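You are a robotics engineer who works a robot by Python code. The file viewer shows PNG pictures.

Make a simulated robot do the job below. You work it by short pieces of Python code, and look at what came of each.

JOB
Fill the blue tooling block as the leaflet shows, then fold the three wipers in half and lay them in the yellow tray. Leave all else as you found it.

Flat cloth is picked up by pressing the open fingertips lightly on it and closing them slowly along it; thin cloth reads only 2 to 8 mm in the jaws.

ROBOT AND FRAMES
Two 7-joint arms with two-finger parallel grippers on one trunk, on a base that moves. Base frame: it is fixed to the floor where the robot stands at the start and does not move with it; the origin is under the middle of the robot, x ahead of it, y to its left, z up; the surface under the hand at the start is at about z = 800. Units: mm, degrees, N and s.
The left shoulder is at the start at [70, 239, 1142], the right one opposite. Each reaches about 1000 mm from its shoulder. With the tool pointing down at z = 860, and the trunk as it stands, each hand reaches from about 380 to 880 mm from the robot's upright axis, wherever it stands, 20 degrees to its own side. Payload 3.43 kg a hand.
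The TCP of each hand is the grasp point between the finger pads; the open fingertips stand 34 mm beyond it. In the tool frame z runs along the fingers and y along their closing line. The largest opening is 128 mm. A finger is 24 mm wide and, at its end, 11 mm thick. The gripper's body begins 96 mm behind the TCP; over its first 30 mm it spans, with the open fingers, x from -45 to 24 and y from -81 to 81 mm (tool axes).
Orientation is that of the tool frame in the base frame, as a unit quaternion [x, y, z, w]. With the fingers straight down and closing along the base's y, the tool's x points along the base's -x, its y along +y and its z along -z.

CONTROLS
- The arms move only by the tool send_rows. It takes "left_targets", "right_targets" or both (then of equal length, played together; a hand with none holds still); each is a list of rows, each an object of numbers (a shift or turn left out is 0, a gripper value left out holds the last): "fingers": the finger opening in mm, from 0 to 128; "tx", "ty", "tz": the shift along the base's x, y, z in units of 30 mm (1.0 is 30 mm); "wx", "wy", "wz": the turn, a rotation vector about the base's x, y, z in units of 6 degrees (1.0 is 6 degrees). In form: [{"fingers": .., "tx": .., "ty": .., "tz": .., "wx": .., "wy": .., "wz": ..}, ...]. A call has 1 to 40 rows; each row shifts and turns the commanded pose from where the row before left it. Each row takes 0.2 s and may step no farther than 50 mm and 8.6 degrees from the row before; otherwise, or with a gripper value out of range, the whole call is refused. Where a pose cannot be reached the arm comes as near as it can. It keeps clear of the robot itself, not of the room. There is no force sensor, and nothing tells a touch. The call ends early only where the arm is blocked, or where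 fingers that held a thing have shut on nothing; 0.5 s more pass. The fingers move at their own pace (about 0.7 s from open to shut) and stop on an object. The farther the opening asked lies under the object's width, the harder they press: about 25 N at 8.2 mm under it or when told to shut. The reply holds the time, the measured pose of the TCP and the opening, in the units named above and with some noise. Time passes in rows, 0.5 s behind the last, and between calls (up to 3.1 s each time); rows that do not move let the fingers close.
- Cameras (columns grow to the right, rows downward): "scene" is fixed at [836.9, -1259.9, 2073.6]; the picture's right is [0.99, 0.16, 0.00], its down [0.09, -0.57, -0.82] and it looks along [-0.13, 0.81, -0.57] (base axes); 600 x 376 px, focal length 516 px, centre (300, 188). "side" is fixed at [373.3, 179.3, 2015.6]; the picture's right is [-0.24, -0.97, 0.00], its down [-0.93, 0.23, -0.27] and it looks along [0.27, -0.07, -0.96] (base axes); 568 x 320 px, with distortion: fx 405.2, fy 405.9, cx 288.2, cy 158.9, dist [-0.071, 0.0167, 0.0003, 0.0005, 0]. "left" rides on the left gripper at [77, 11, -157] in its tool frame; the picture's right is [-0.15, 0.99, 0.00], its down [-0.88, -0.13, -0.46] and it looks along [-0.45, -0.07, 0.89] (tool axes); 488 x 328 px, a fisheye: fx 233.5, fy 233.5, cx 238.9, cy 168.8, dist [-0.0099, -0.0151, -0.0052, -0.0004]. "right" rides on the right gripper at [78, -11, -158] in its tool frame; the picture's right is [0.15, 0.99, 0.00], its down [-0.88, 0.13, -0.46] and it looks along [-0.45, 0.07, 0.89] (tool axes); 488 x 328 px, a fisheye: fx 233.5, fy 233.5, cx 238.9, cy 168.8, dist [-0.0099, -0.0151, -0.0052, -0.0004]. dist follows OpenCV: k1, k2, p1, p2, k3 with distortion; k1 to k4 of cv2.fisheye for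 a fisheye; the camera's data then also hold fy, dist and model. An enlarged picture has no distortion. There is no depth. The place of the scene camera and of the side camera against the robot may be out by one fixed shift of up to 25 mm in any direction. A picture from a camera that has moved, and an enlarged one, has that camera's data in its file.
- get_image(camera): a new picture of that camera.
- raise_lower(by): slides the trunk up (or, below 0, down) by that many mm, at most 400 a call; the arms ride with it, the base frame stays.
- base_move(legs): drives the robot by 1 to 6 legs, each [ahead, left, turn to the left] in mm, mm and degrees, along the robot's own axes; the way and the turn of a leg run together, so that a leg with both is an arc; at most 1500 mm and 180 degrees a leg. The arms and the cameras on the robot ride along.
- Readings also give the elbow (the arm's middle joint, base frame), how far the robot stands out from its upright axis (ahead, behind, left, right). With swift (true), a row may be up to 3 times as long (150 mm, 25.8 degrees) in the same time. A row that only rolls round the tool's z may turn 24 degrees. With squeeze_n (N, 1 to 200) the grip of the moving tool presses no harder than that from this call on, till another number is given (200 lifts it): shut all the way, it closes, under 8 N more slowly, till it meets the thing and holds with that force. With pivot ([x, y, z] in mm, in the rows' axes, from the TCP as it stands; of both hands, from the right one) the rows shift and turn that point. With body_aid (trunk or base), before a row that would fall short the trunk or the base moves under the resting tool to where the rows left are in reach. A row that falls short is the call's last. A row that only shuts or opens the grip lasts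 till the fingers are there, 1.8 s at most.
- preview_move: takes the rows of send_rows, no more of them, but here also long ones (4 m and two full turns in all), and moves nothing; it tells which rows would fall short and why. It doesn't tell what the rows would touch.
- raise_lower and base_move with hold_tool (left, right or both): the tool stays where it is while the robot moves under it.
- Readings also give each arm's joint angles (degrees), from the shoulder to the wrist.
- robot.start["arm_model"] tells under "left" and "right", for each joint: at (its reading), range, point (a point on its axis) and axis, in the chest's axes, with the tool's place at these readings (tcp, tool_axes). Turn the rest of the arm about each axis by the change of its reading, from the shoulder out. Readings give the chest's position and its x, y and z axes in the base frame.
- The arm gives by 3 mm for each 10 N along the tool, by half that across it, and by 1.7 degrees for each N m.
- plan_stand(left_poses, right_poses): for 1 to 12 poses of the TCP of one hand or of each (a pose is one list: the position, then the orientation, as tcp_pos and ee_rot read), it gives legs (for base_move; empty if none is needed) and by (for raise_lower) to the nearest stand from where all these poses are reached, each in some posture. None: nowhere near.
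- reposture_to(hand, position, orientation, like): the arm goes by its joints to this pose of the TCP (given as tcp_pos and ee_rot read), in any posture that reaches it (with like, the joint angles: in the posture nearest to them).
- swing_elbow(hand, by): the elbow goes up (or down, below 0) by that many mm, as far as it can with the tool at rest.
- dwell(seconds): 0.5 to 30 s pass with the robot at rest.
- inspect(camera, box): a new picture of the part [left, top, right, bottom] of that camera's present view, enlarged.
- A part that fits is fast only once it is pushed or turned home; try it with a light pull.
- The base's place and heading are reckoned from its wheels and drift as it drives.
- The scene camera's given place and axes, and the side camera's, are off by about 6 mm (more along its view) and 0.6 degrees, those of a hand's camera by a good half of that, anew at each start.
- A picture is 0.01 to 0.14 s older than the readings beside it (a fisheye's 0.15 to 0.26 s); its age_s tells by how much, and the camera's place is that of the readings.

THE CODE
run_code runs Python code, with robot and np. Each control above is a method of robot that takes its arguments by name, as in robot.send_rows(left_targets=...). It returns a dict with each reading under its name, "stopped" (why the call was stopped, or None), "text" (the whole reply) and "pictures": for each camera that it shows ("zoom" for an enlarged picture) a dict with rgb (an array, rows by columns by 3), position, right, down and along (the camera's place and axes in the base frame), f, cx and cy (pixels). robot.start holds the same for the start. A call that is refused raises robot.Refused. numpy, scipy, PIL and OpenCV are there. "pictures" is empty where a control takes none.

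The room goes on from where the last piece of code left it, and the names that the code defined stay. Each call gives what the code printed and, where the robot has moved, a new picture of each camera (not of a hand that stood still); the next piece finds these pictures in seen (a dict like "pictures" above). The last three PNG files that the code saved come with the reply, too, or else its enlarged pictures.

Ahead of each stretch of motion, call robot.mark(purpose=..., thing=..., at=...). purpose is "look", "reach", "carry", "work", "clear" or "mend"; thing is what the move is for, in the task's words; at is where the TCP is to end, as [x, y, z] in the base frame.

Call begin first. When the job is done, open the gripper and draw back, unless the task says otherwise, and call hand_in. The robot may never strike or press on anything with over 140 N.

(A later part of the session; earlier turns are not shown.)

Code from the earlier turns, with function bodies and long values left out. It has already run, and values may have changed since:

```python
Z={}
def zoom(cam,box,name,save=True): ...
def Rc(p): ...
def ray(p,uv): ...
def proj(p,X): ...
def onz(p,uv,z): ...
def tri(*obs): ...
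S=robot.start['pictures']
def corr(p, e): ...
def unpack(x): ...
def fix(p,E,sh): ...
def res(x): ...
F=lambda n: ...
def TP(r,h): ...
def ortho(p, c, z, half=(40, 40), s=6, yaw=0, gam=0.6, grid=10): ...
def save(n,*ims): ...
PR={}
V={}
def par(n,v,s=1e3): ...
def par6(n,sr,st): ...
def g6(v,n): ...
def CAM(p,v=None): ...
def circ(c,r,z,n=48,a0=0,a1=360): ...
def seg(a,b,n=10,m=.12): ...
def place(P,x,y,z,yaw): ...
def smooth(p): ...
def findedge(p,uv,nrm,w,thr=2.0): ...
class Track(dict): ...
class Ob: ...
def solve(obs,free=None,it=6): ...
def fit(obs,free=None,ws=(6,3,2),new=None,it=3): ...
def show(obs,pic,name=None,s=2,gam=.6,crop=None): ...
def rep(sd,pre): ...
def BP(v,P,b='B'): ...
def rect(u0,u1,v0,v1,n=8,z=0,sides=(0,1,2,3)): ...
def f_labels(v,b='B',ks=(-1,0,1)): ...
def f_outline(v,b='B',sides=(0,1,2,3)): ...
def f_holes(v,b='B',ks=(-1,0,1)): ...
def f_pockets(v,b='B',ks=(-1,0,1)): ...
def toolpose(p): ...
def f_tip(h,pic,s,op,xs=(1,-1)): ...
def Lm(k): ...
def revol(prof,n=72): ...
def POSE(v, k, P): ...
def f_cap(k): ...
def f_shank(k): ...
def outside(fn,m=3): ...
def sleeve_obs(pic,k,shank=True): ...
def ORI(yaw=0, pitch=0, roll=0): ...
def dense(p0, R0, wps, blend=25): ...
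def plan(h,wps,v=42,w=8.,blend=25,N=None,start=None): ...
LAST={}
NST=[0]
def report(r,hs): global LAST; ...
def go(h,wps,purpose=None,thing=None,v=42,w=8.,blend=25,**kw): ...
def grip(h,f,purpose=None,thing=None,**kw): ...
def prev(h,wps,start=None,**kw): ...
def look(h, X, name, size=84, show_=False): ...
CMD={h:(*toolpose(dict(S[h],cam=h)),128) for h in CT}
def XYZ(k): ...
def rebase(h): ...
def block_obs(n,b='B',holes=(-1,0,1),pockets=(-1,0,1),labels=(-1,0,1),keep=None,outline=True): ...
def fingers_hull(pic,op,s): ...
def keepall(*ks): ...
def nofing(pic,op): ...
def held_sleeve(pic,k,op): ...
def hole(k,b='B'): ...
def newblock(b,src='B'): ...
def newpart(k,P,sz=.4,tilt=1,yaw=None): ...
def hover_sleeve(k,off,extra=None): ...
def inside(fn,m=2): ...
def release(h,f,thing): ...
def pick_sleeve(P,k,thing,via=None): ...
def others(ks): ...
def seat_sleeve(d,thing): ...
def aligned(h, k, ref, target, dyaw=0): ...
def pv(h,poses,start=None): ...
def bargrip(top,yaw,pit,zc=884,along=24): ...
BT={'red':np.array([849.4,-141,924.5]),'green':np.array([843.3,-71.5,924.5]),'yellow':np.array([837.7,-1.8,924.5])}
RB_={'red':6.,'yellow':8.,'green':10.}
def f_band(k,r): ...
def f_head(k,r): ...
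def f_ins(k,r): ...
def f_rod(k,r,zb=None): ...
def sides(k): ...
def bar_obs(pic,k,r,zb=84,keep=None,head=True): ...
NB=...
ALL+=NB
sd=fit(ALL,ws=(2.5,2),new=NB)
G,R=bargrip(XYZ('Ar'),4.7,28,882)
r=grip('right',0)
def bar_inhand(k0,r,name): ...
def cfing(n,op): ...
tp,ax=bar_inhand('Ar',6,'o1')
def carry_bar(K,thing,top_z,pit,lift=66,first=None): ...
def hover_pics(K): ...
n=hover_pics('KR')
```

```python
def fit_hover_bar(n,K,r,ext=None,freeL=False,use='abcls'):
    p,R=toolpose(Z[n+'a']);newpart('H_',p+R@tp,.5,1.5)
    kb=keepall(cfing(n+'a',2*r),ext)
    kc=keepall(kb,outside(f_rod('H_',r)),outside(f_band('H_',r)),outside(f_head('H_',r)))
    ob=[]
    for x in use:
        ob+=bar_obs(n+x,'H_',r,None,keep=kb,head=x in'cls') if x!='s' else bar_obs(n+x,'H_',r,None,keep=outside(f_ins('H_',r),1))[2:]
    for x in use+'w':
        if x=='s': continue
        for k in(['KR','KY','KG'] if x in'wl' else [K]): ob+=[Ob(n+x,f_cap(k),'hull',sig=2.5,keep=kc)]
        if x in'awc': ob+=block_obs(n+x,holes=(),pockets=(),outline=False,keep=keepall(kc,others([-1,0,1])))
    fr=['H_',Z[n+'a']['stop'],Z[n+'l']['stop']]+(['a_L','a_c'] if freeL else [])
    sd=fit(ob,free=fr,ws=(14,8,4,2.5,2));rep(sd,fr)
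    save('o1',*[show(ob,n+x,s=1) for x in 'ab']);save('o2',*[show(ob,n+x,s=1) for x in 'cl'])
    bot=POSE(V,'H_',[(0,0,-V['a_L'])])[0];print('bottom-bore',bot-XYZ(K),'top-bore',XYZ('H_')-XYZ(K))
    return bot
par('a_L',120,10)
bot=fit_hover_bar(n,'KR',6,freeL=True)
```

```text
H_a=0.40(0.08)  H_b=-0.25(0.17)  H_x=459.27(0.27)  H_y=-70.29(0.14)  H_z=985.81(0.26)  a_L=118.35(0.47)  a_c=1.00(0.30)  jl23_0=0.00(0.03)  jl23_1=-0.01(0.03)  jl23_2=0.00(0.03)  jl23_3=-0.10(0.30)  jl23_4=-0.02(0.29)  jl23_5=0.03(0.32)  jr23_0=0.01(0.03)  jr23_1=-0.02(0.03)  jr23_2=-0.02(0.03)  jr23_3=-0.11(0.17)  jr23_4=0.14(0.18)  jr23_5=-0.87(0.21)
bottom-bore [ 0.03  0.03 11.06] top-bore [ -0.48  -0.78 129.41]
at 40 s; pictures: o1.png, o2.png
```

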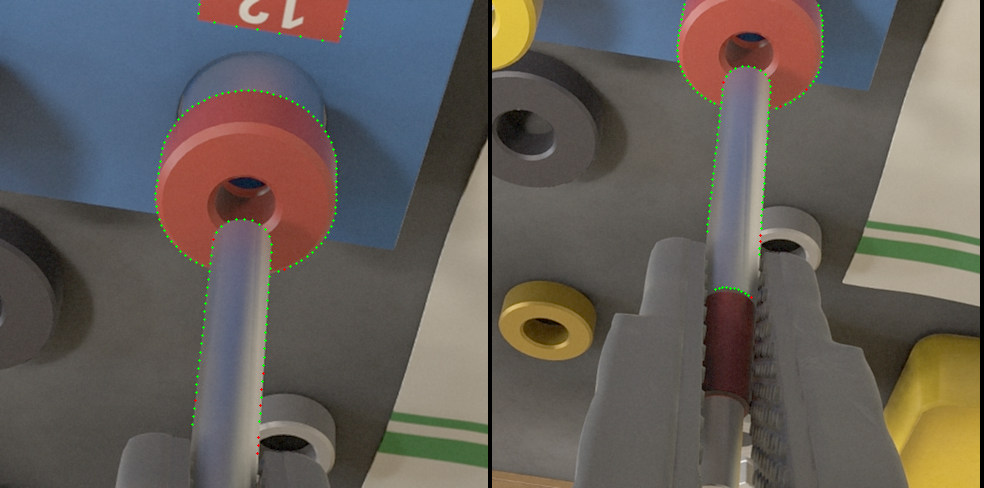

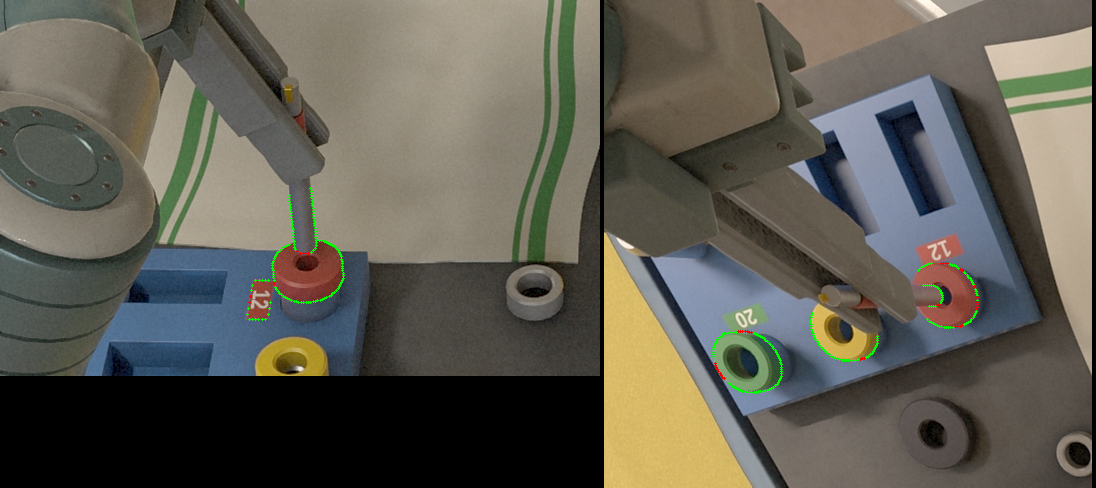

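```python
def insert_bar(K,bot,thing,two=True):
    p,R=aligned('right','H_',bot,XYZ(K));h=bot[2]-XYZ(K)[2];z0=TP(LAST,'right')[0][2];e0=z0-CMD['right'][0][2]
    print('corr',p-CMD['right'][0],h)
    w=[(p-[0,0,h-3],R,None,8)];end=(p-[0,0,h+49.4+1.3],None,None,12)
    if two:
        r=go('right',w+[(p-[0,0,h+12],None,None,8)],'carry',thing,blend=1)
        assert r['right_tcp_pos'][2]-CMD['right'][0][2]-e0<1.5
        r=go('right',[end],'carry',thing)
    else: r=go('right',w+[(p-[0,0,h+8],None,None,8),end],'carry',thing,blend=1)
    print('went down',z0-r['right_tcp_pos'][2],'expected',h+49.4)
insert_bar('KR',bot,'red bar')
look('scene',XYZ('KR')+[0,0,30],'t1',100,True)
```

```text
corr [0.39 0.63 0.  ] 11.058161958697951
right t 41.1 tcp [450.  -70.2 941.3] err [0.65 0.14 0.07] [0.01 0.27 0.02] w 11.5 q [66.7, 27.2, -103.3, 135.1, -148.4, 95.3, -77.4] elb [429.9, -407.0, 1178.0] chest [5.6, 0.4, 1341.0]  
right t 42.4 tcp [449.7 -70.1 904.4] err [0.35 0.24 1.87] [0.02 0.02 0.02] w 11.5 q [63.6, 27.2, -106.0, 131.3, -153.3, 92.2, -77.9] elb [420.0, -407.0, 1158.0] chest [4.5, 0.3, 1341.2]  
went down 59.30000000000007 expected 60.45816195869795
at 42 s; pictures: scene, right, side, t1.png
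```

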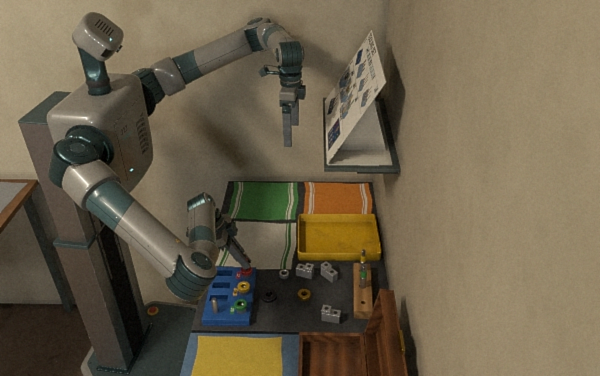

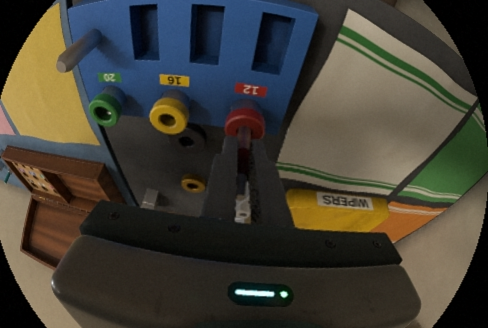

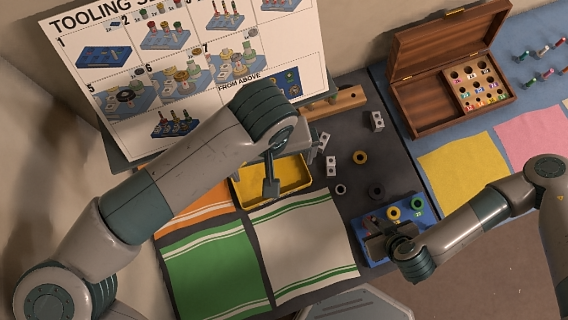

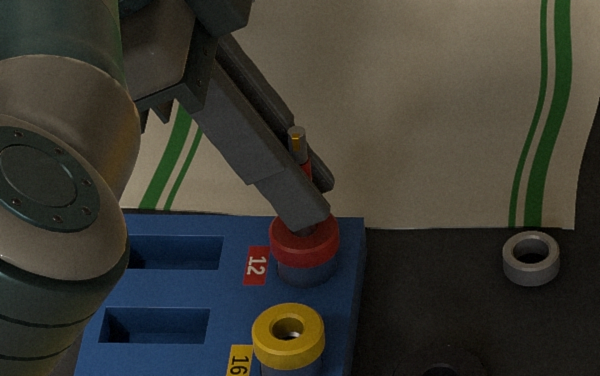

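```python
def reach_bar(nm,pit,op):
    k='A'+nm[0];p=CMD['right'][0];G,R=bargrip(XYZ(k),4.7,pit,882)
    go('right',[((p[0],p[1],982),None,None,30),(G-80*R[:,2]+[-25,0,0],R,op),(G-50*R[:,2],None,None,25)],'reach',nm+' bar',blend=16)
    n=f'r{NST[0]}_a';look('right',XYZ(k)-[0,0,45],n,120);look('scene',XYZ(k)-[0,0,45],n+'c',100)
    newpart('H_',XYZ(k),.3,1);N=bar_obs(n,'H_',RB_[nm],keep=nofing(n,op))+bar_obs(n+'c','H_',RB_[nm],keep=cfing(n,op))
    sd=fit(N,free=['H_'],ws=(8,4,2.5));rep(sd,['H_']);print(XYZ('H_')-XYZ(k));save('o1',show(N,n,s=1),show(N,n+'c',s=1))
release('right',44,'red bar')
reach_bar('green',28,50)
```

```text
right t 43.2 tcp [449.8 -69.9 902.6] err [0.45 0.44 0.07] [-0.12  0.12  0.1 ] w 44.4 q [63.5, 27.2, -106.1, 131.2, -153.5, 92.2, -77.9] elb [420.0, -407.0, 1157.0] chest [5.4, 0.4, 1341.0]  
right t 46.4 tcp [809.9 -73.8 947. ] err [ 0.52  0.45 -0.34] [0.05 0.1  0.27] w 50.3 q [75.9, 16.6, -94.1, 69.3, -124.2, 60.7, -122.0] elb [476.0, -331.0, 1237.0] chest [6.6, 0.7, 1341.0]  
H_a=0.02(0.16)  H_b=-0.07(0.23)  H_x=844.15(0.20)  H_y=-71.67(0.14)  H_z=925.40(0.15)
[ 0.14 -0.26  0.32]
at 46 s; pictures: scene, right, side, o1.png
```

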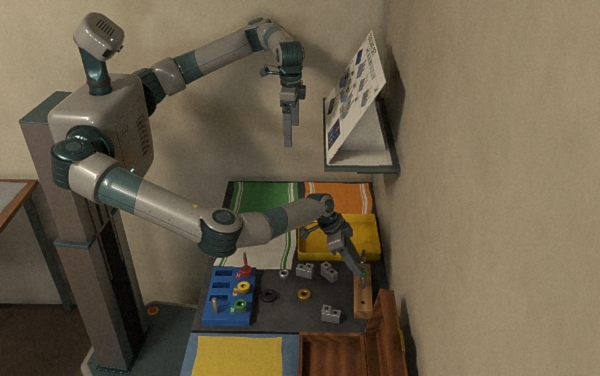

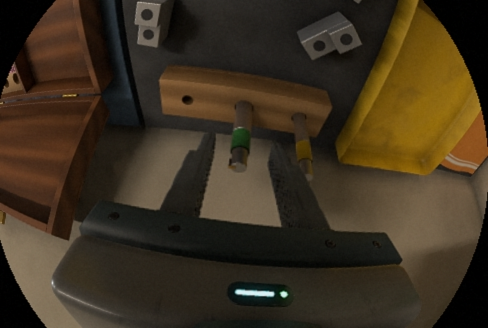

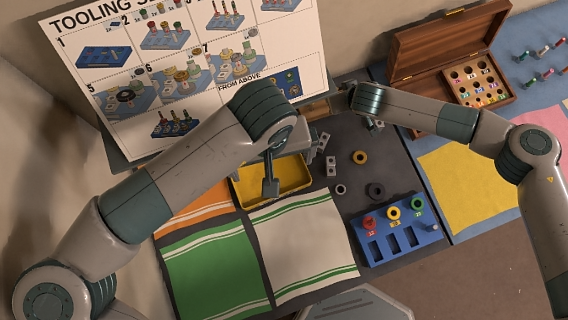

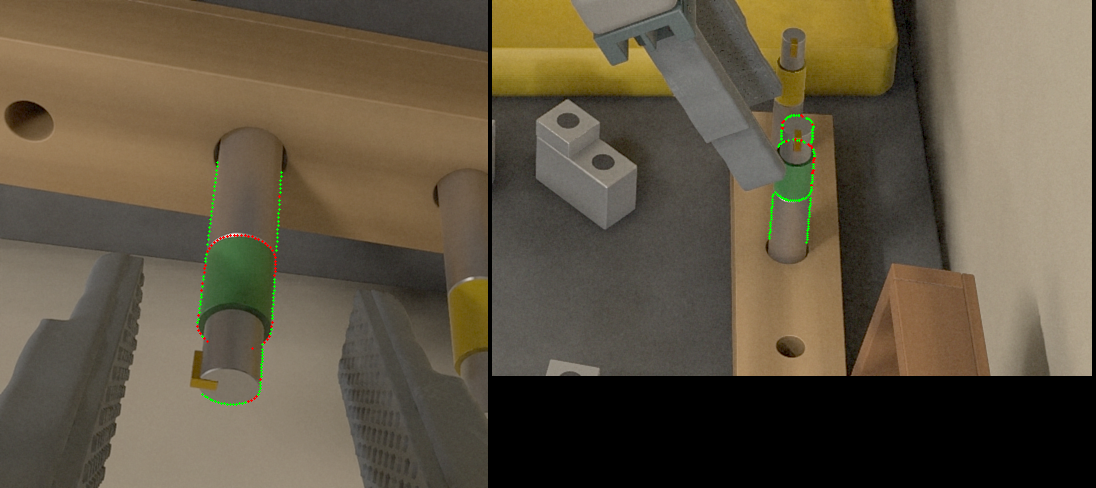

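```python
def take_bar(nm,pit,K,lift=50,ext=None):
    global tp,ax,n
    k='A'+nm[0];P=XYZ('H_');G,R=bargrip(P,4.7,pit,882);e=toolpose(look.p['right'])[0]-CMD['right'][0]
    go('right',[(G-[0,e[1]+.2,0],R,None,20)],'reach',nm+' bar')
    r=grip('right',0);assert abs(r['right_gripper_width']-2*RB_[nm]+.5)<1.5
    tp,ax=bar_inhand(k,RB_[nm],'o3')
    p,R0,_=CMD['right'];R=ORI(7.1,pit);T=np.r_[XYZ(K)[:2],983]-R@tp
    go('right',[(p+[0,0,lift],None,None,22),(T+[35,0,3],R),(T,None,None,15)],'carry',nm+' bar',blend=15)
    n=hover_pics(K)
    return fit_hover_bar(n,K,RB_[nm],ext)
def standing(ks): return keepall(*[outside(lambda v,k=k: XYZ(k)+revol([(12,0),(14,71)],16)) for k in ks])
bot=take_bar('green',28,'KG',ext=standing(['KR']))
```

```text
right t 47.8 tcp [833.6 -72.5 902.5] err [ 0.68  0.72 -0.69] [-0.06  0.09  0.25] w 50.3 q [72.7, 12.1, -94.5, 57.2, -123.1, 54.8, -127.7] elb [476.0, -297.0, 1212.0] chest [6.5, 0.8, 1341.0]  
right t 49.1 tcp [833.7 -73.2 902.6] err [ 0.78  0.02 -0.59] [-0.12  0.2  -0.  ] w 19.6 q [72.7, 12.1, -94.5, 57.2, -123.1, 55.1, -127.3] elb [476.0, -297.0, 1213.0] chest [7.1, 0.8, 1341.0]  
H_a=-0.03(0.14)  H_b=0.29(0.49)  H_x=845.03(0.39)  H_y=-72.46(0.13)  H_z=925.25(0.16)
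right t 53.3 tcp [ 467.4 -219.4  959.4] err [ 0.09  0.35 -0.55] [-0.02 -0.07  0.1 ] w 19.6 q [67.6, 53.5, -100.9, 140.6, -149.5, 80.3, -92.6] elb [327.0, -565.0, 1229.0] chest [5.4, -0.6, 1341.0]  
H_a=0.21(0.07)  H_b=-0.35(0.11)  H_x=477.69(0.20)  H_y=-218.54(0.13)  H_z=981.24(0.17)  jl30_0=0.00(0.03)  jl30_1=-0.01(0.03)  jl30_2=-0.00(0.03)  jl30_3=-0.08(0.31)  jl30_4=-0.01(0.30)  jl30_5=-0.05(0.33)  jr30_0=0.03(0.03)  jr30_1=0.01(0.03)  jr30_2=-0.01(0.03)  jr30_3=-0.14(0.17)  jr30_4=-0.28(0.18)  jr30_5=-0.60(0.22)
bottom-bore [0.48 0.39 6.5 ] top-bore [ -0.25  -0.05 124.85]
at 53 s; pictures: scene, right, side, o3.png, o1.png, o2.png
```

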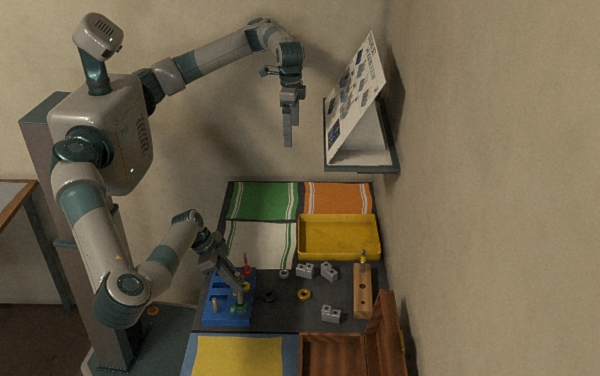

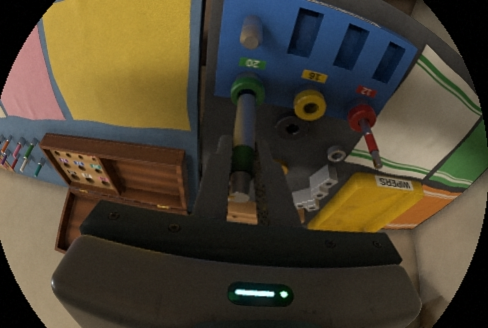

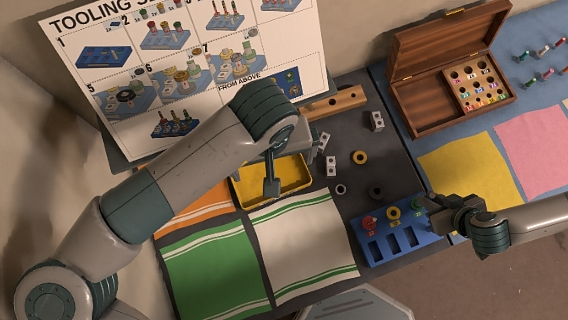

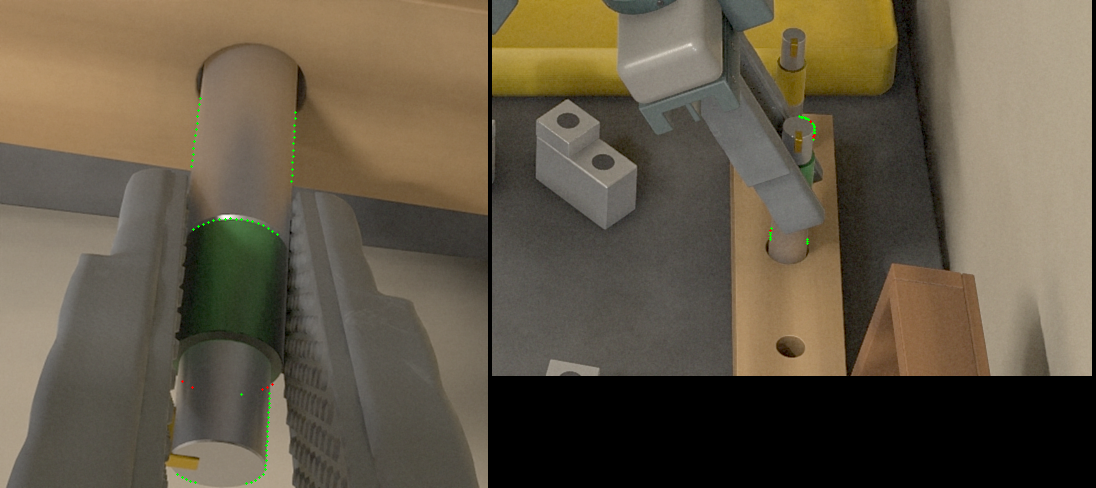

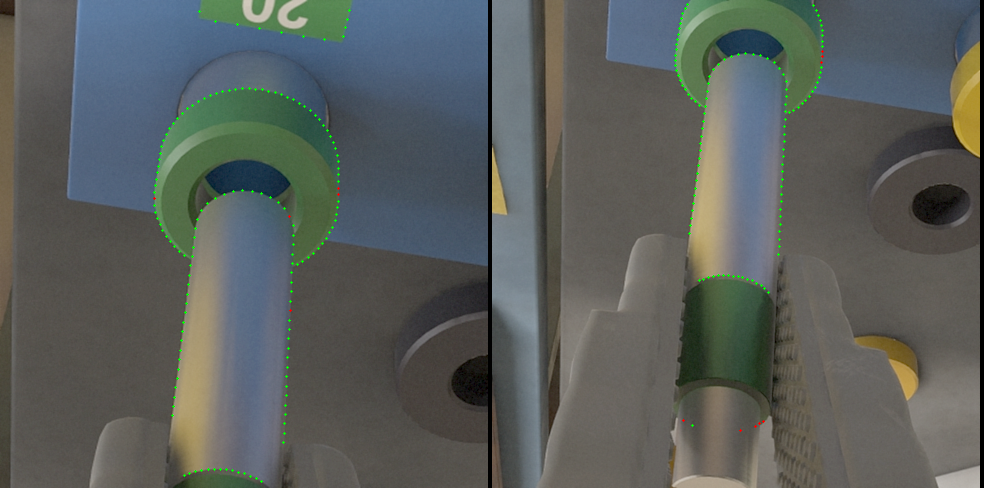

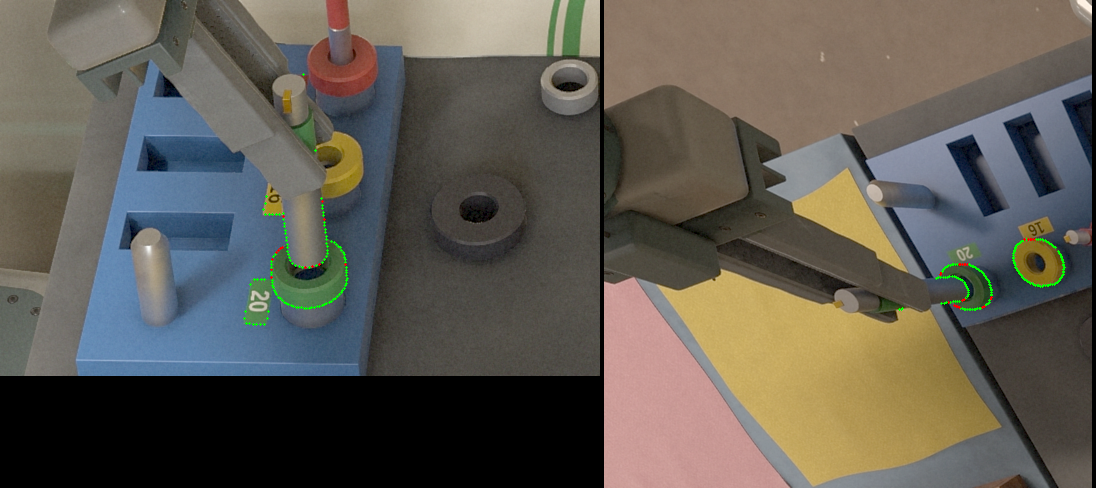

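```python
def insert_bar(K,bot,thing):
    p,R=aligned('right','H_',bot,XYZ(K));h=bot[2]-XYZ(K)[2];z0=TP(LAST,'right')[0][2]
    p=p-[.3,0,0]
    r=go('right',[(p-[0,0,h-3],R,None,6),(p-[0,0,h+8],None,None,7),(p-[0,0,h+48.4+1.8],None,None,12)],'carry',thing,blend=1)
    dz=z0-r['right_tcp_pos'][2];print('went down',dz,'expected',h+48.4);assert dz>h+46.5
insert_bar('KG',bot,'green bar')
release('right',46,'green bar')
def reach_bar(nm,pit,op):
    k='A'+nm[0];p=CMD['right'][0];G,R=bargrip(XYZ(k),4.7,pit,882)
    go('right',[((p[0]+22,p[1]+2.7,980),None,None,30),(G-70*R[:,2]+[-35,-10,0],R,op),(G-50*R[:,2],None,None,25)],'reach',nm+' bar',blend=14)
    n=f'r{NST[0]}_a';look('right',XYZ(k)-[0,0,45],n,120);look('scene',XYZ(k)-[0,0,45],n+'c',100)
    newpart('H_',XYZ(k),.3,1);N=bar_obs(n,'H_',RB_[nm],keep=nofing(n,op))+bar_obs(n+'c','H_',RB_[nm],keep=cfing(n,op))
    sd=fit(N,free=['H_'],ws=(8,4,2.5));rep(sd,['H_']);print(XYZ('H_')-XYZ(k));save('o1',show(N,n,s=1),show(N,n+'c',s=1))
reach_bar('yellow',32,46)
zoom('scene',[290,140,410,260],'t1')
```

```text
right t 55.1 tcp [ 467.5 -219.2  904.3] err [0.38 0.58 1.05] [0.05 0.15 0.08] w 19.6 q [61.9, 52.1, -102.8, 134.9, -155.8, 76.3, -92.5] elb [321.0, -558.0, 1199.0] chest [5.3, -0.7, 1341.1]  
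went down 55.10000000000002 expected 54.90208248364879
right t 55.8 tcp [ 467.2 -218.6  903.3] err [0.08 1.18 0.05] [0.16 0.16 0.11] w 45.9 q [61.8, 52.0, -102.8, 134.8, -156.0, 76.3, -92.5] elb [321.0, -558.0, 1199.0] chest [5.1, -0.5, 1341.0]  
right t 59.2 tcp [800.4  -3.3 944.9] err [0.64 1.63 0.14] [-0.06  0.17  0.05] w 45.9 q [74.2, 10.3, -93.7, 68.9, -132.0, 62.4, -114.3] elb [480.9, -284.0, 1223.0] chest [6.4, 1.0, 1341.0]  
H_a=-0.15(0.15)  H_b=0.25(0.23)  H_x=838.90(0.20)  H_y=-1.84(0.13)  H_z=924.82(0.15)
[ 0.05 -0.12  0.28]
at 59 s; pictures: scene, right, side, o1.png, t1.png
```

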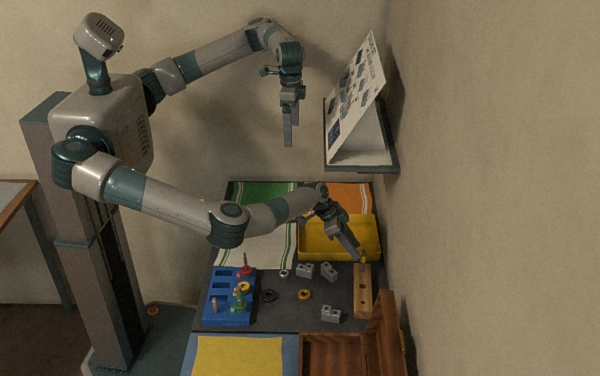

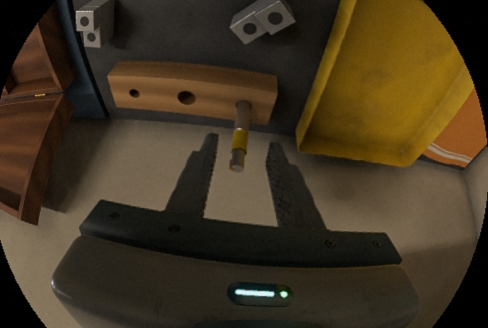

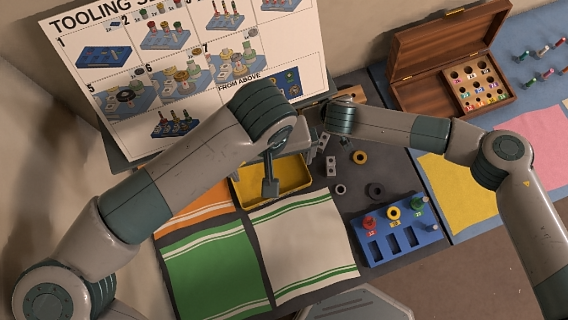

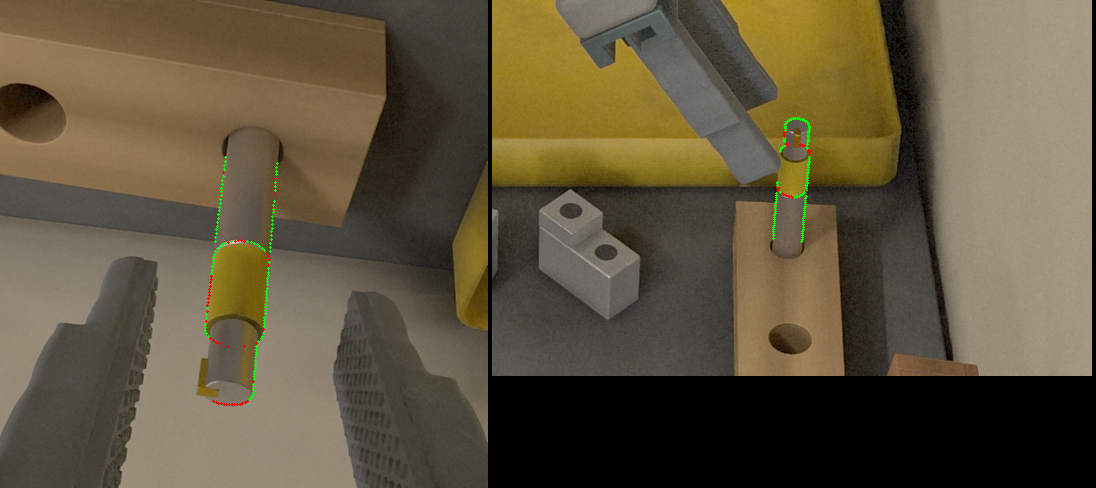

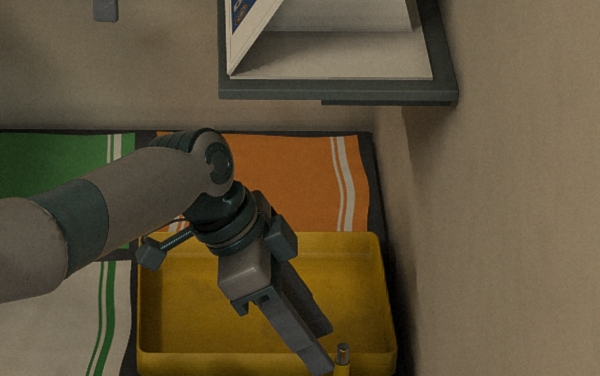

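```python
bot=take_bar('yellow',32,'KY',lift=49,ext=standing(['KR','KG']))
```

```text
right t 61.2 tcp [826.2  -3.4 902.2] err [-0.02  1.28 -0.15] [0.02 0.06 0.19] w 45.9 q [71.3, 6.1, -94.3, 56.6, -131.2, 55.5, -119.5] elb [476.0, -253.0, 1202.0] chest [6.5, 1.2, 1340.9]  
right t 62.2 tcp [826.   -3.9 902.2] err [-0.22  0.78 -0.15] [0.03 0.03 0.2 ] w 15.5 q [71.3, 6.3, -94.3, 56.8, -131.2, 55.4, -119.5] elb [476.0, -254.0, 1201.0] chest [6.4, 1.3, 1341.0]  
H_a=0.42(0.15)  H_b=0.32(0.38)  H_x=838.90(0.35)  H_y=-3.14(0.14)  H_z=924.73(0.15)
right t 66.2 tcp [ 455.8 -146.4  959.6] err [-0.98 -1.1  -0.28] [0.3  0.16 0.14] w 15.5 q [66.1, 40.8, -102.9, 141.9, -155.5, 91.2, -82.8] elb [383.0, -495.0, 1195.0] chest [5.3, -0.2, 1340.9]  
H_a=0.50(0.07)  H_b=-0.03(0.13)  H_x=467.78(0.22)  H_y=-145.41(0.13)  H_z=981.12(0.18)  jl36_0=-0.02(0.03)  jl36_1=-0.00(0.03)  jl36_2=-0.02(0.03)  jl36_3=-0.07(0.30)  jl36_4=0.15(0.29)  jl36_5=0.04(0.33)  jr36_0=0.05(0.04)  jr36_1=-0.00(0.04)  jr36_2=-0.01(0.04)  jr36_3=-0.05(0.17)  jr36_4=-0.49(0.18)  jr36_5=-0.56(0.23)
bottom-bore [-1.15 -0.29  6.25] top-bore [ -1.22  -1.31 124.6 ]
at 66 s; pictures: scene, right, side, o3.png, o1.png, o2.png
```

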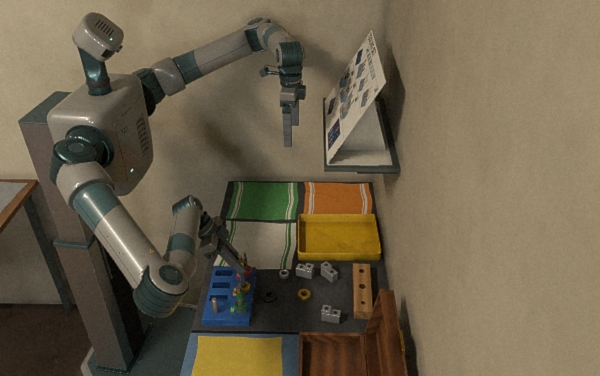

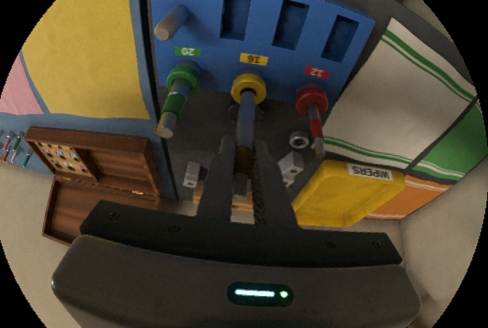

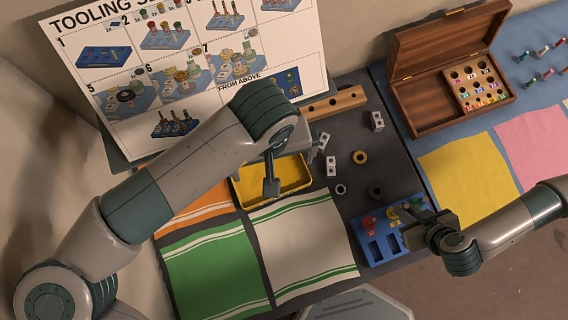

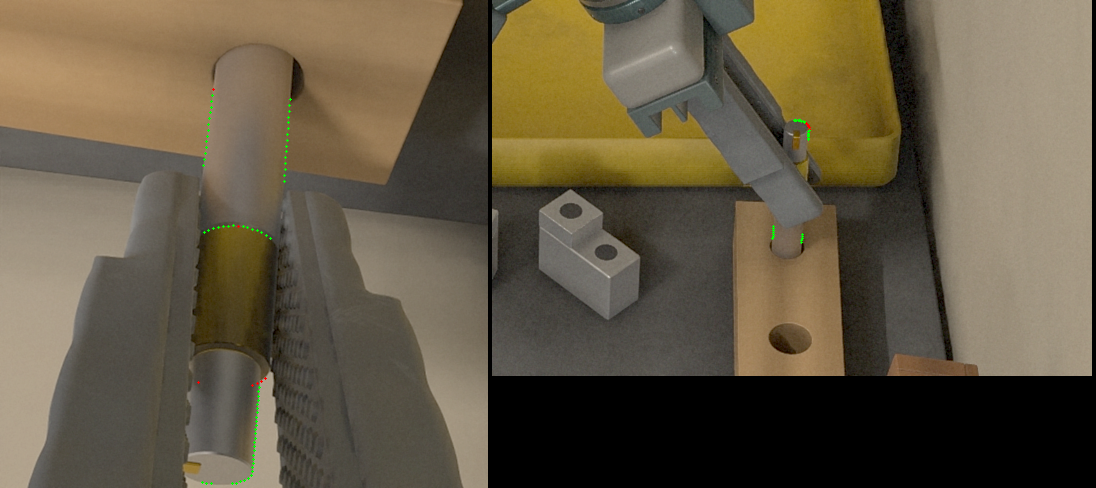

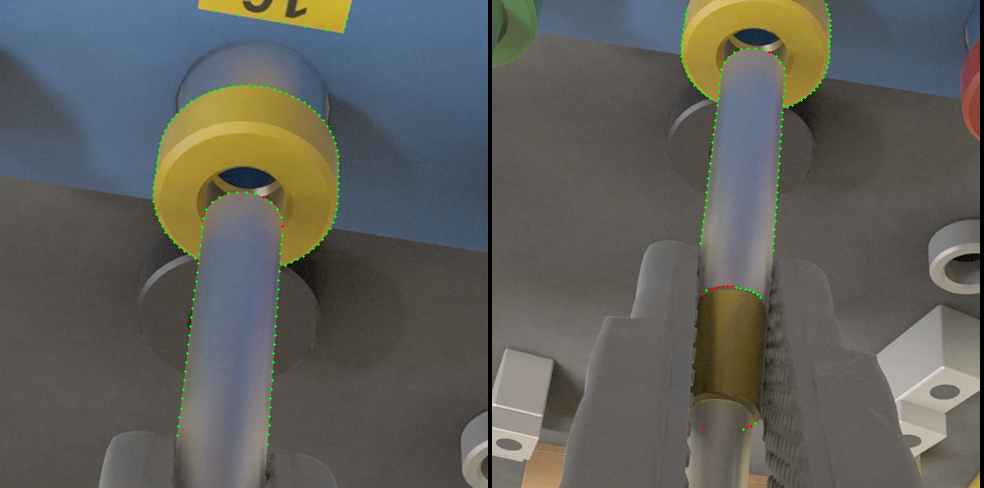

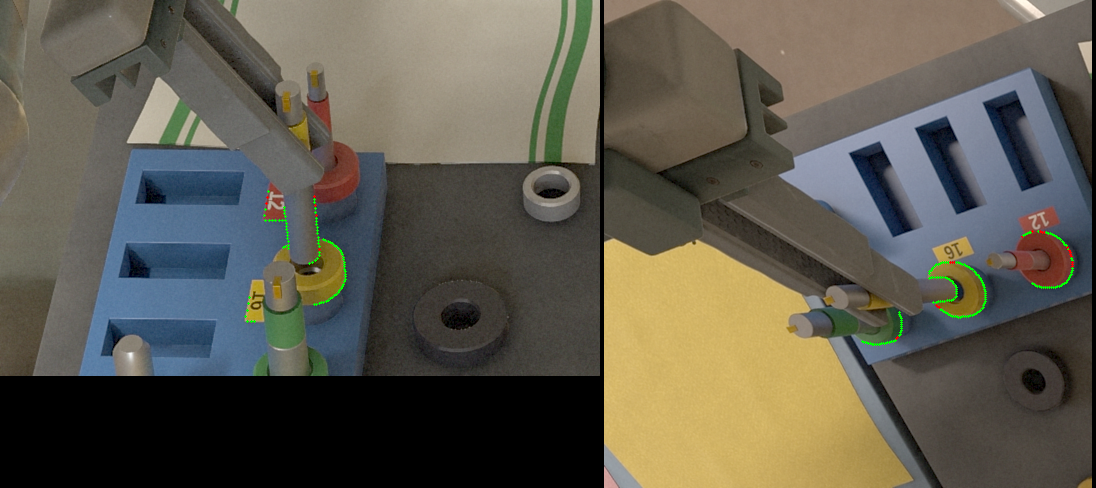

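```python
p,R=aligned('right','H_',bot,XYZ('KY'));h=bot[2]-XYZ('KY')[2];z0=TP(LAST,'right')[0][2]
r=go('right',[(p-[0,0,h-3],R,None,6),(p-[0,0,h+8],None,None,7),(p-[0,0,h+48.4+1.8],None,None,12)],'carry','yellow bar',blend=1)
dz=z0-r['right_tcp_pos'][2];print('went down',dz,'expected',h+48.4);assert dz>h+46.5
release('right',48,'yellow bar')
# jaw model: origin at the middle of the low top face level; +x toward the high step
for n_,v_,s_ in[('w_l',28,1.5),('w_w',12.5,1.),('w_h',34,2),('w_s',12,1.5),('w_x0',2,3),('w_x1',27.5,1.5),('w_w2',12,1.),('w_d0',-14,1.5),('w_d1',14,1.5),('w_dr',5.5,1)]: par(n_,v_,s_)
def box(x0,x1,w,z0,z1): return np.array([[x,y,z] for x in(x0,x1) for y in(-w,w) for z in(z0,z1)])
def f_jlo(k): return lambda v: POSE(v,k,box(-v['w_l'],v['w_l'],v['w_w'],0,-v['w_h']))
def f_jhi(k): return lambda v: POSE(v,k,box(v['w_x0'],v['w_x1'],v['w_w2'],0,v['w_s']))
def f_jdots(k): return lambda v: [POSE(v,k,circ((v['w_d0'],0),v['w_dr'],0,32)),POSE(v,k,circ((v['w_d1'],0),v['w_dr'],v['w_s'],32))]
def jaw_obs(pic,k,keep=None,dots=True):
    def kd(U,N,C):
        m=outside(f_jhi(k),1)(U,N,C);m[32:]=True;return m
    return ([Ob(pic,f_jdots(k),'curve',sig=1.5,keep=keepall(keep,kd))] if dots else [])+[Ob(pic,f_jlo(k),'hull',sig=2.5,keep=keepall(keep,outside(f_jhi(k),3))),Ob(pic,f_jhi(k),'hull',sig=2.5,keep=keepall(keep,outside(f_jlo(k),3)))]
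NJ=[]
for j,pics in[('J1',['r12_j1','r6_j1','s_parts','c_parts']),('J2',['r12_j2','s_rack','c_parts']),('J3',['r12_j3','s_rack','c_parts'])]:
    lo,hi=Lm(j+'lo'),Lm(j+'hi');c=(lo+hi)/2;c[2]=lo[2];newpart('W'+j,c,2,0,np.degrees(np.arctan2(*(hi-lo)[1::-1])))
    for n_ in pics: NJ+=jaw_obs(n_,'W'+j)
sd=fit(NJ,free=['W','w_'],ws=(12,8,5,3,2));ALL+=NJ;sd=fit(ALL,ws=(2.5,2),new=NJ);rep(sd,['W','w_','B','right'])
save('o1',*[show(NJ,n_,s=1) for n_ in['r12_j1','r12_j2','r12_j3']]);save('o2',show(NJ,'c_parts',s=1),show(NJ,'r6_j1',s=1))
```

```text
right t 68.0 tcp [ 457.7 -144.1  904.2] err [-0.29  0.07  0.78] [0.21 0.09 0.1 ] w 15.5 q [61.1, 39.7, -105.9, 135.6, -162.4, 87.2, -83.2] elb [372.0, -489.0, 1164.0] chest [5.2, -0.3, 1341.0]  
went down 55.39999999999998 expected 54.65494089042786
right t 68.5 tcp [ 457.8 -144.1  903.3] err [-0.19  0.07 -0.12] [0.21 0.09 0.1 ] w 47.4 q [61.0, 39.8, -106.0, 135.5, -162.4, 87.0, -83.2] elb [371.0, -489.0, 1164.0] chest [5.3, 0.0, 1341.0]  
Bx=425.05(0.63)  By=-149.53(0.22)  Byaw=7.13(0.05)  Bz=827.08(0.58)  WJ1x=647.29(0.62)  WJ1y=-12.09(0.26)  WJ1yaw=-12.14(0.19)  WJ1z=832.81(0.58)  WJ2x=729.20(0.63)  WJ2y=-10.09(0.29)  WJ2yaw=141.40(0.19)  WJ2z=832.86(0.59)  WJ3x=754.60(0.64)  WJ3y=-190.62(0.28)  WJ3yaw=174.85(0.17)  WJ3z=832.72(0.57)  right0=0.43(0.05)  right1=-0.19(0.04)  right2=-0.35(0.05)  right3=-4.50(0.26)  right4=-0.50(0.59)  right5=-6.53(0.58)  w_d0=-13.01(0.08)  w_d1=15.01(0.08)  w_dr=6.42(0.02)  w_h=33.91(0.22)  w_l=27.73(0.07)  w_s=12.20(0.12)  w_w=12.08(0.09)  w_w2=12.14(0.08)  w_x0=2.10(0.14)  w_x1=27.85(0.11)
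at 69 s; pictures: scene, right, side, o1.png, o2.png
```

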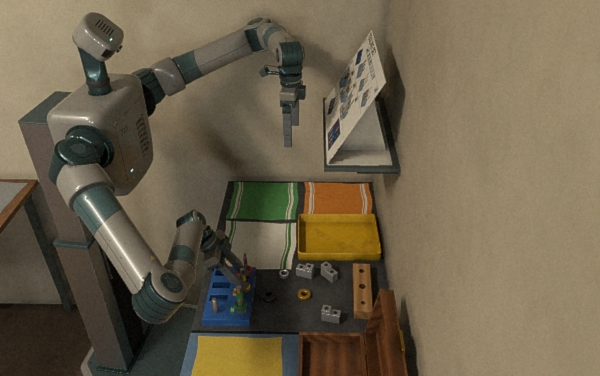

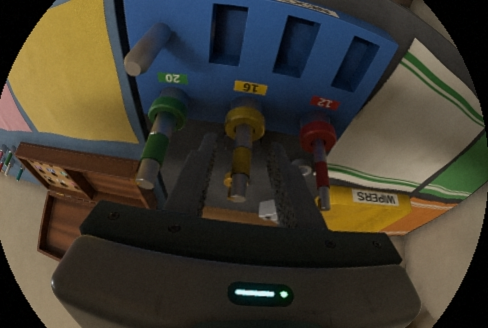

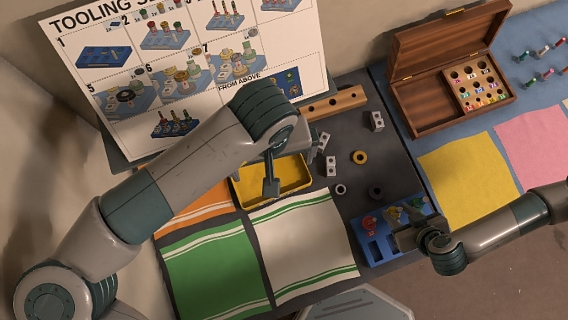

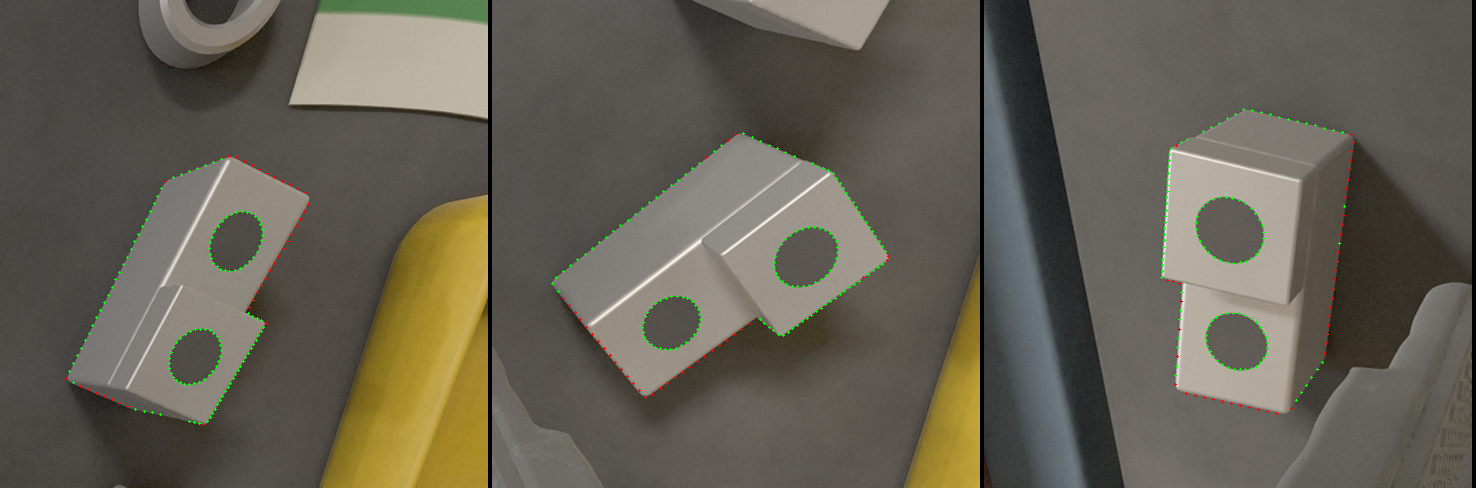

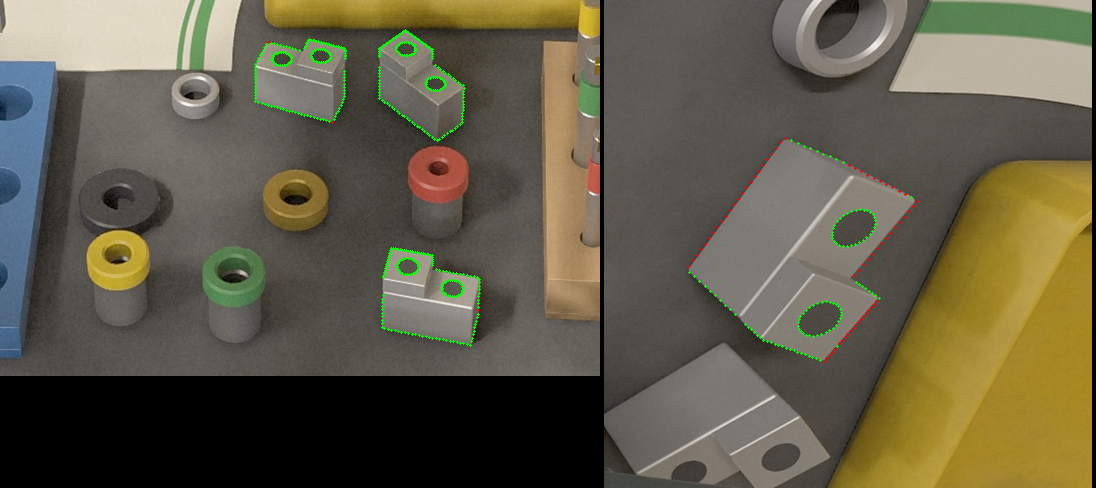

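```python
print('lid corner',tri((CAM(Z['c_rack2']),(376,224)),(CAM(dict(S['side'],cam='side')),(389,34))))
def jawgrip(k,flip,z=857):
    return np.r_[POSE(V,k,[(4,0,0)])[0][:2],z]
def look_jaw(k,op,keep=None):
    n=f'r{NST[0]}_j';look('right',XYZ(k)-[0,0,5],n,96);newpart('H_',XYZ(k),.3,0,V[k+'yaw']);V['H_a']=V['H_b']=0;PR['H_a']=PR['H_b']=(0,.02*3)
    N=jaw_obs(n,'H_',keepall(nofing(n,op),keep));sd=fit(N,free=['H_'],ws=(12,6,3,2));rep(sd,['H_']);print(XYZ('H_')-XYZ(k),V['H_yaw']-V[k+'yaw']);show(N,n,'o1',s=1)
    return n
p=CMD['right'][0];G=jawgrip('WJ1',0);R=ORI(V['WJ1yaw'])
go('right',[((p[0]+22,p[1]+2.7,980),None,None,30),(G+[-15,-8,62],R,46),(G+[0,0,33],None,None,25)],'reach','first stepped jaw',blend=14)
n=look_jaw('WJ1',46)
look('scene',hole(0)+[0,0,50],'t1',130,True)
```

```text
lid corner (array([ 908.16, -241.92, 1018.86]), array([18.68, 18.68]))
right t 71.8 tcp [650.8 -12.7 889.4] err [-0.4   0.24 -0.6 ] [ 0.25  0.2  -0.03] w 47.4 q [69.2, 11.8, -89.1, 73.6, -108.7, 80.9, -104.8] elb [468.0, -295.0, 1191.0] chest [6.3, 1.0, 1340.9]  
H_a=0.00(0.06)  H_b=0.00(0.06)  H_x=647.22(0.11)  H_y=-12.94(0.05)  H_yaw=-11.38(0.14)  H_z=832.68(0.26)
[-0.07 -0.84 -0.13] 0.7677213792012534
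at 72 s; pictures: scene, right, side, o1.png, t1.png
```

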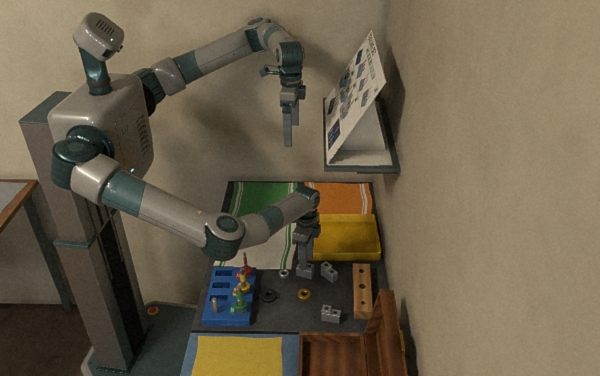

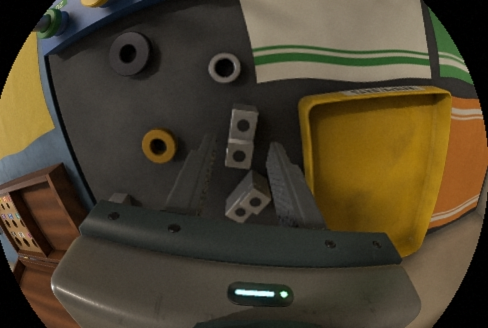

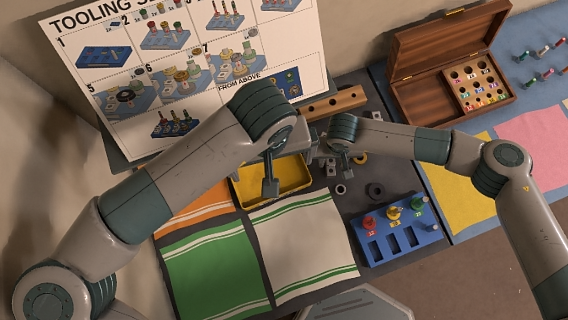

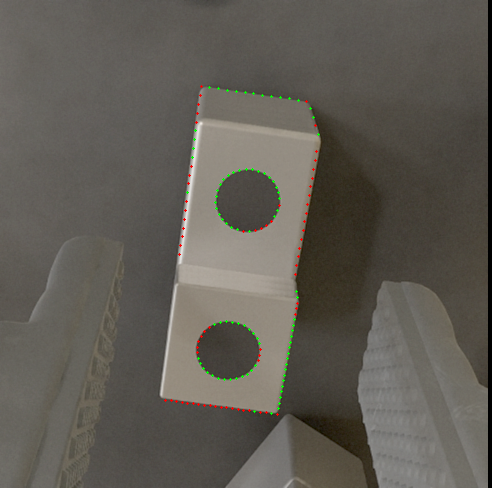

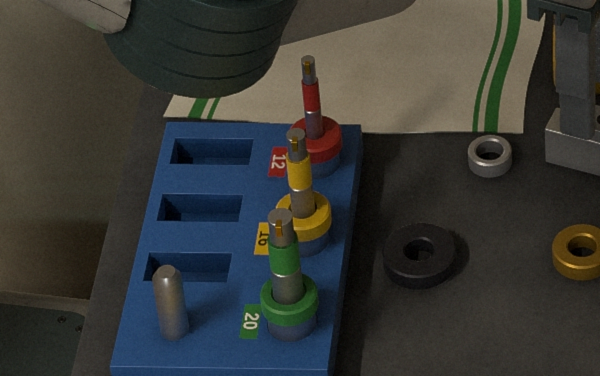

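```python
par('w_rr',.8,.4)
_s=np.array([[np.cos(a)*np.cos(b),np.sin(a)*np.cos(b),np.sin(b)] for a in np.radians([0,22.5,45,67.5,90]) for b in np.radians([0,22.5,45,67.5,90])])
def rbox(x0,x1,w,z0,z1,r):
    c=np.array([(x0+x1)/2,0,(z0+z1)/2]);h=np.array([abs(x1-x0)/2,w,abs(z1-z0)/2])-r
    return np.vstack([c+(h+r*_s)*[a,b,d] for a in(-1,1) for b in(-1,1) for d in(-1,1)])
def f_jlo(k): return lambda v: POSE(v,k,rbox(-v['w_l'],v['w_l'],v['w_w'],0,-v['w_h'],v['w_rr']))
def f_jhi(k): return lambda v: POSE(v,k,rbox(v['w_x0'],v['w_l'],v['w_w'],-1,v['w_s'],v['w_rr']))
ALL=[o for o in ALL if o not in NJ];NJ=[]
for j,pics in[('J1',['r12_j1','r6_j1','s_parts','c_parts',n]),('J2',['r12_j2','s_rack','c_parts']),('J3',['r12_j3','s_rack','c_parts'])]:
    for n_ in pics: NJ+=jaw_obs(n_,'W'+j,nofing(n,47) if n_==n else None)
ALL+=NJ;sd=fit(ALL,ws=(6,3,2,2),new=NJ);rep(sd,['W','w_','B','right',Z[n]['stop'],'jr12','jr6'])
save('o1',show(NJ,n),show(NJ,'r6_j1'))
```

```text
Bx=424.65(0.57)  By=-149.54(0.22)  Byaw=7.12(0.05)  Bz=827.18(0.57)  WJ1x=646.93(0.56)  WJ1y=-12.30(0.24)  WJ1yaw=-12.06(0.13)  WJ1z=832.93(0.57)  WJ2x=728.72(0.56)  WJ2y=-10.21(0.27)  WJ2yaw=141.34(0.17)  WJ2z=832.93(0.59)  WJ3x=754.08(0.57)  WJ3y=-190.74(0.27)  WJ3yaw=174.78(0.15)  WJ3z=832.83(0.56)  jr39_0=-0.00(0.04)  jr39_1=0.02(0.04)  jr39_2=0.00(0.04)  jr39_3=0.47(0.23)  jr39_4=0.03(0.22)  jr39_5=-0.10(0.30)  right0=0.44(0.04)  right1=-0.21(0.04)  right2=-0.34(0.04)  right3=-4.38(0.25)  right4=-0.75(0.56)  right5=-6.74(0.57)  w_d0=-13.05(0.06)  w_d1=14.94(0.06)  w_dr=6.42(0.02)  w_h=33.95(0.19)  w_l=27.97(0.07)  w_rr=1.23(0.18)  w_s=12.22(0.10)  w_w=12.47(0.07)  w_x0=1.81(0.15)
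at 72 s; pictures: o1.png
```

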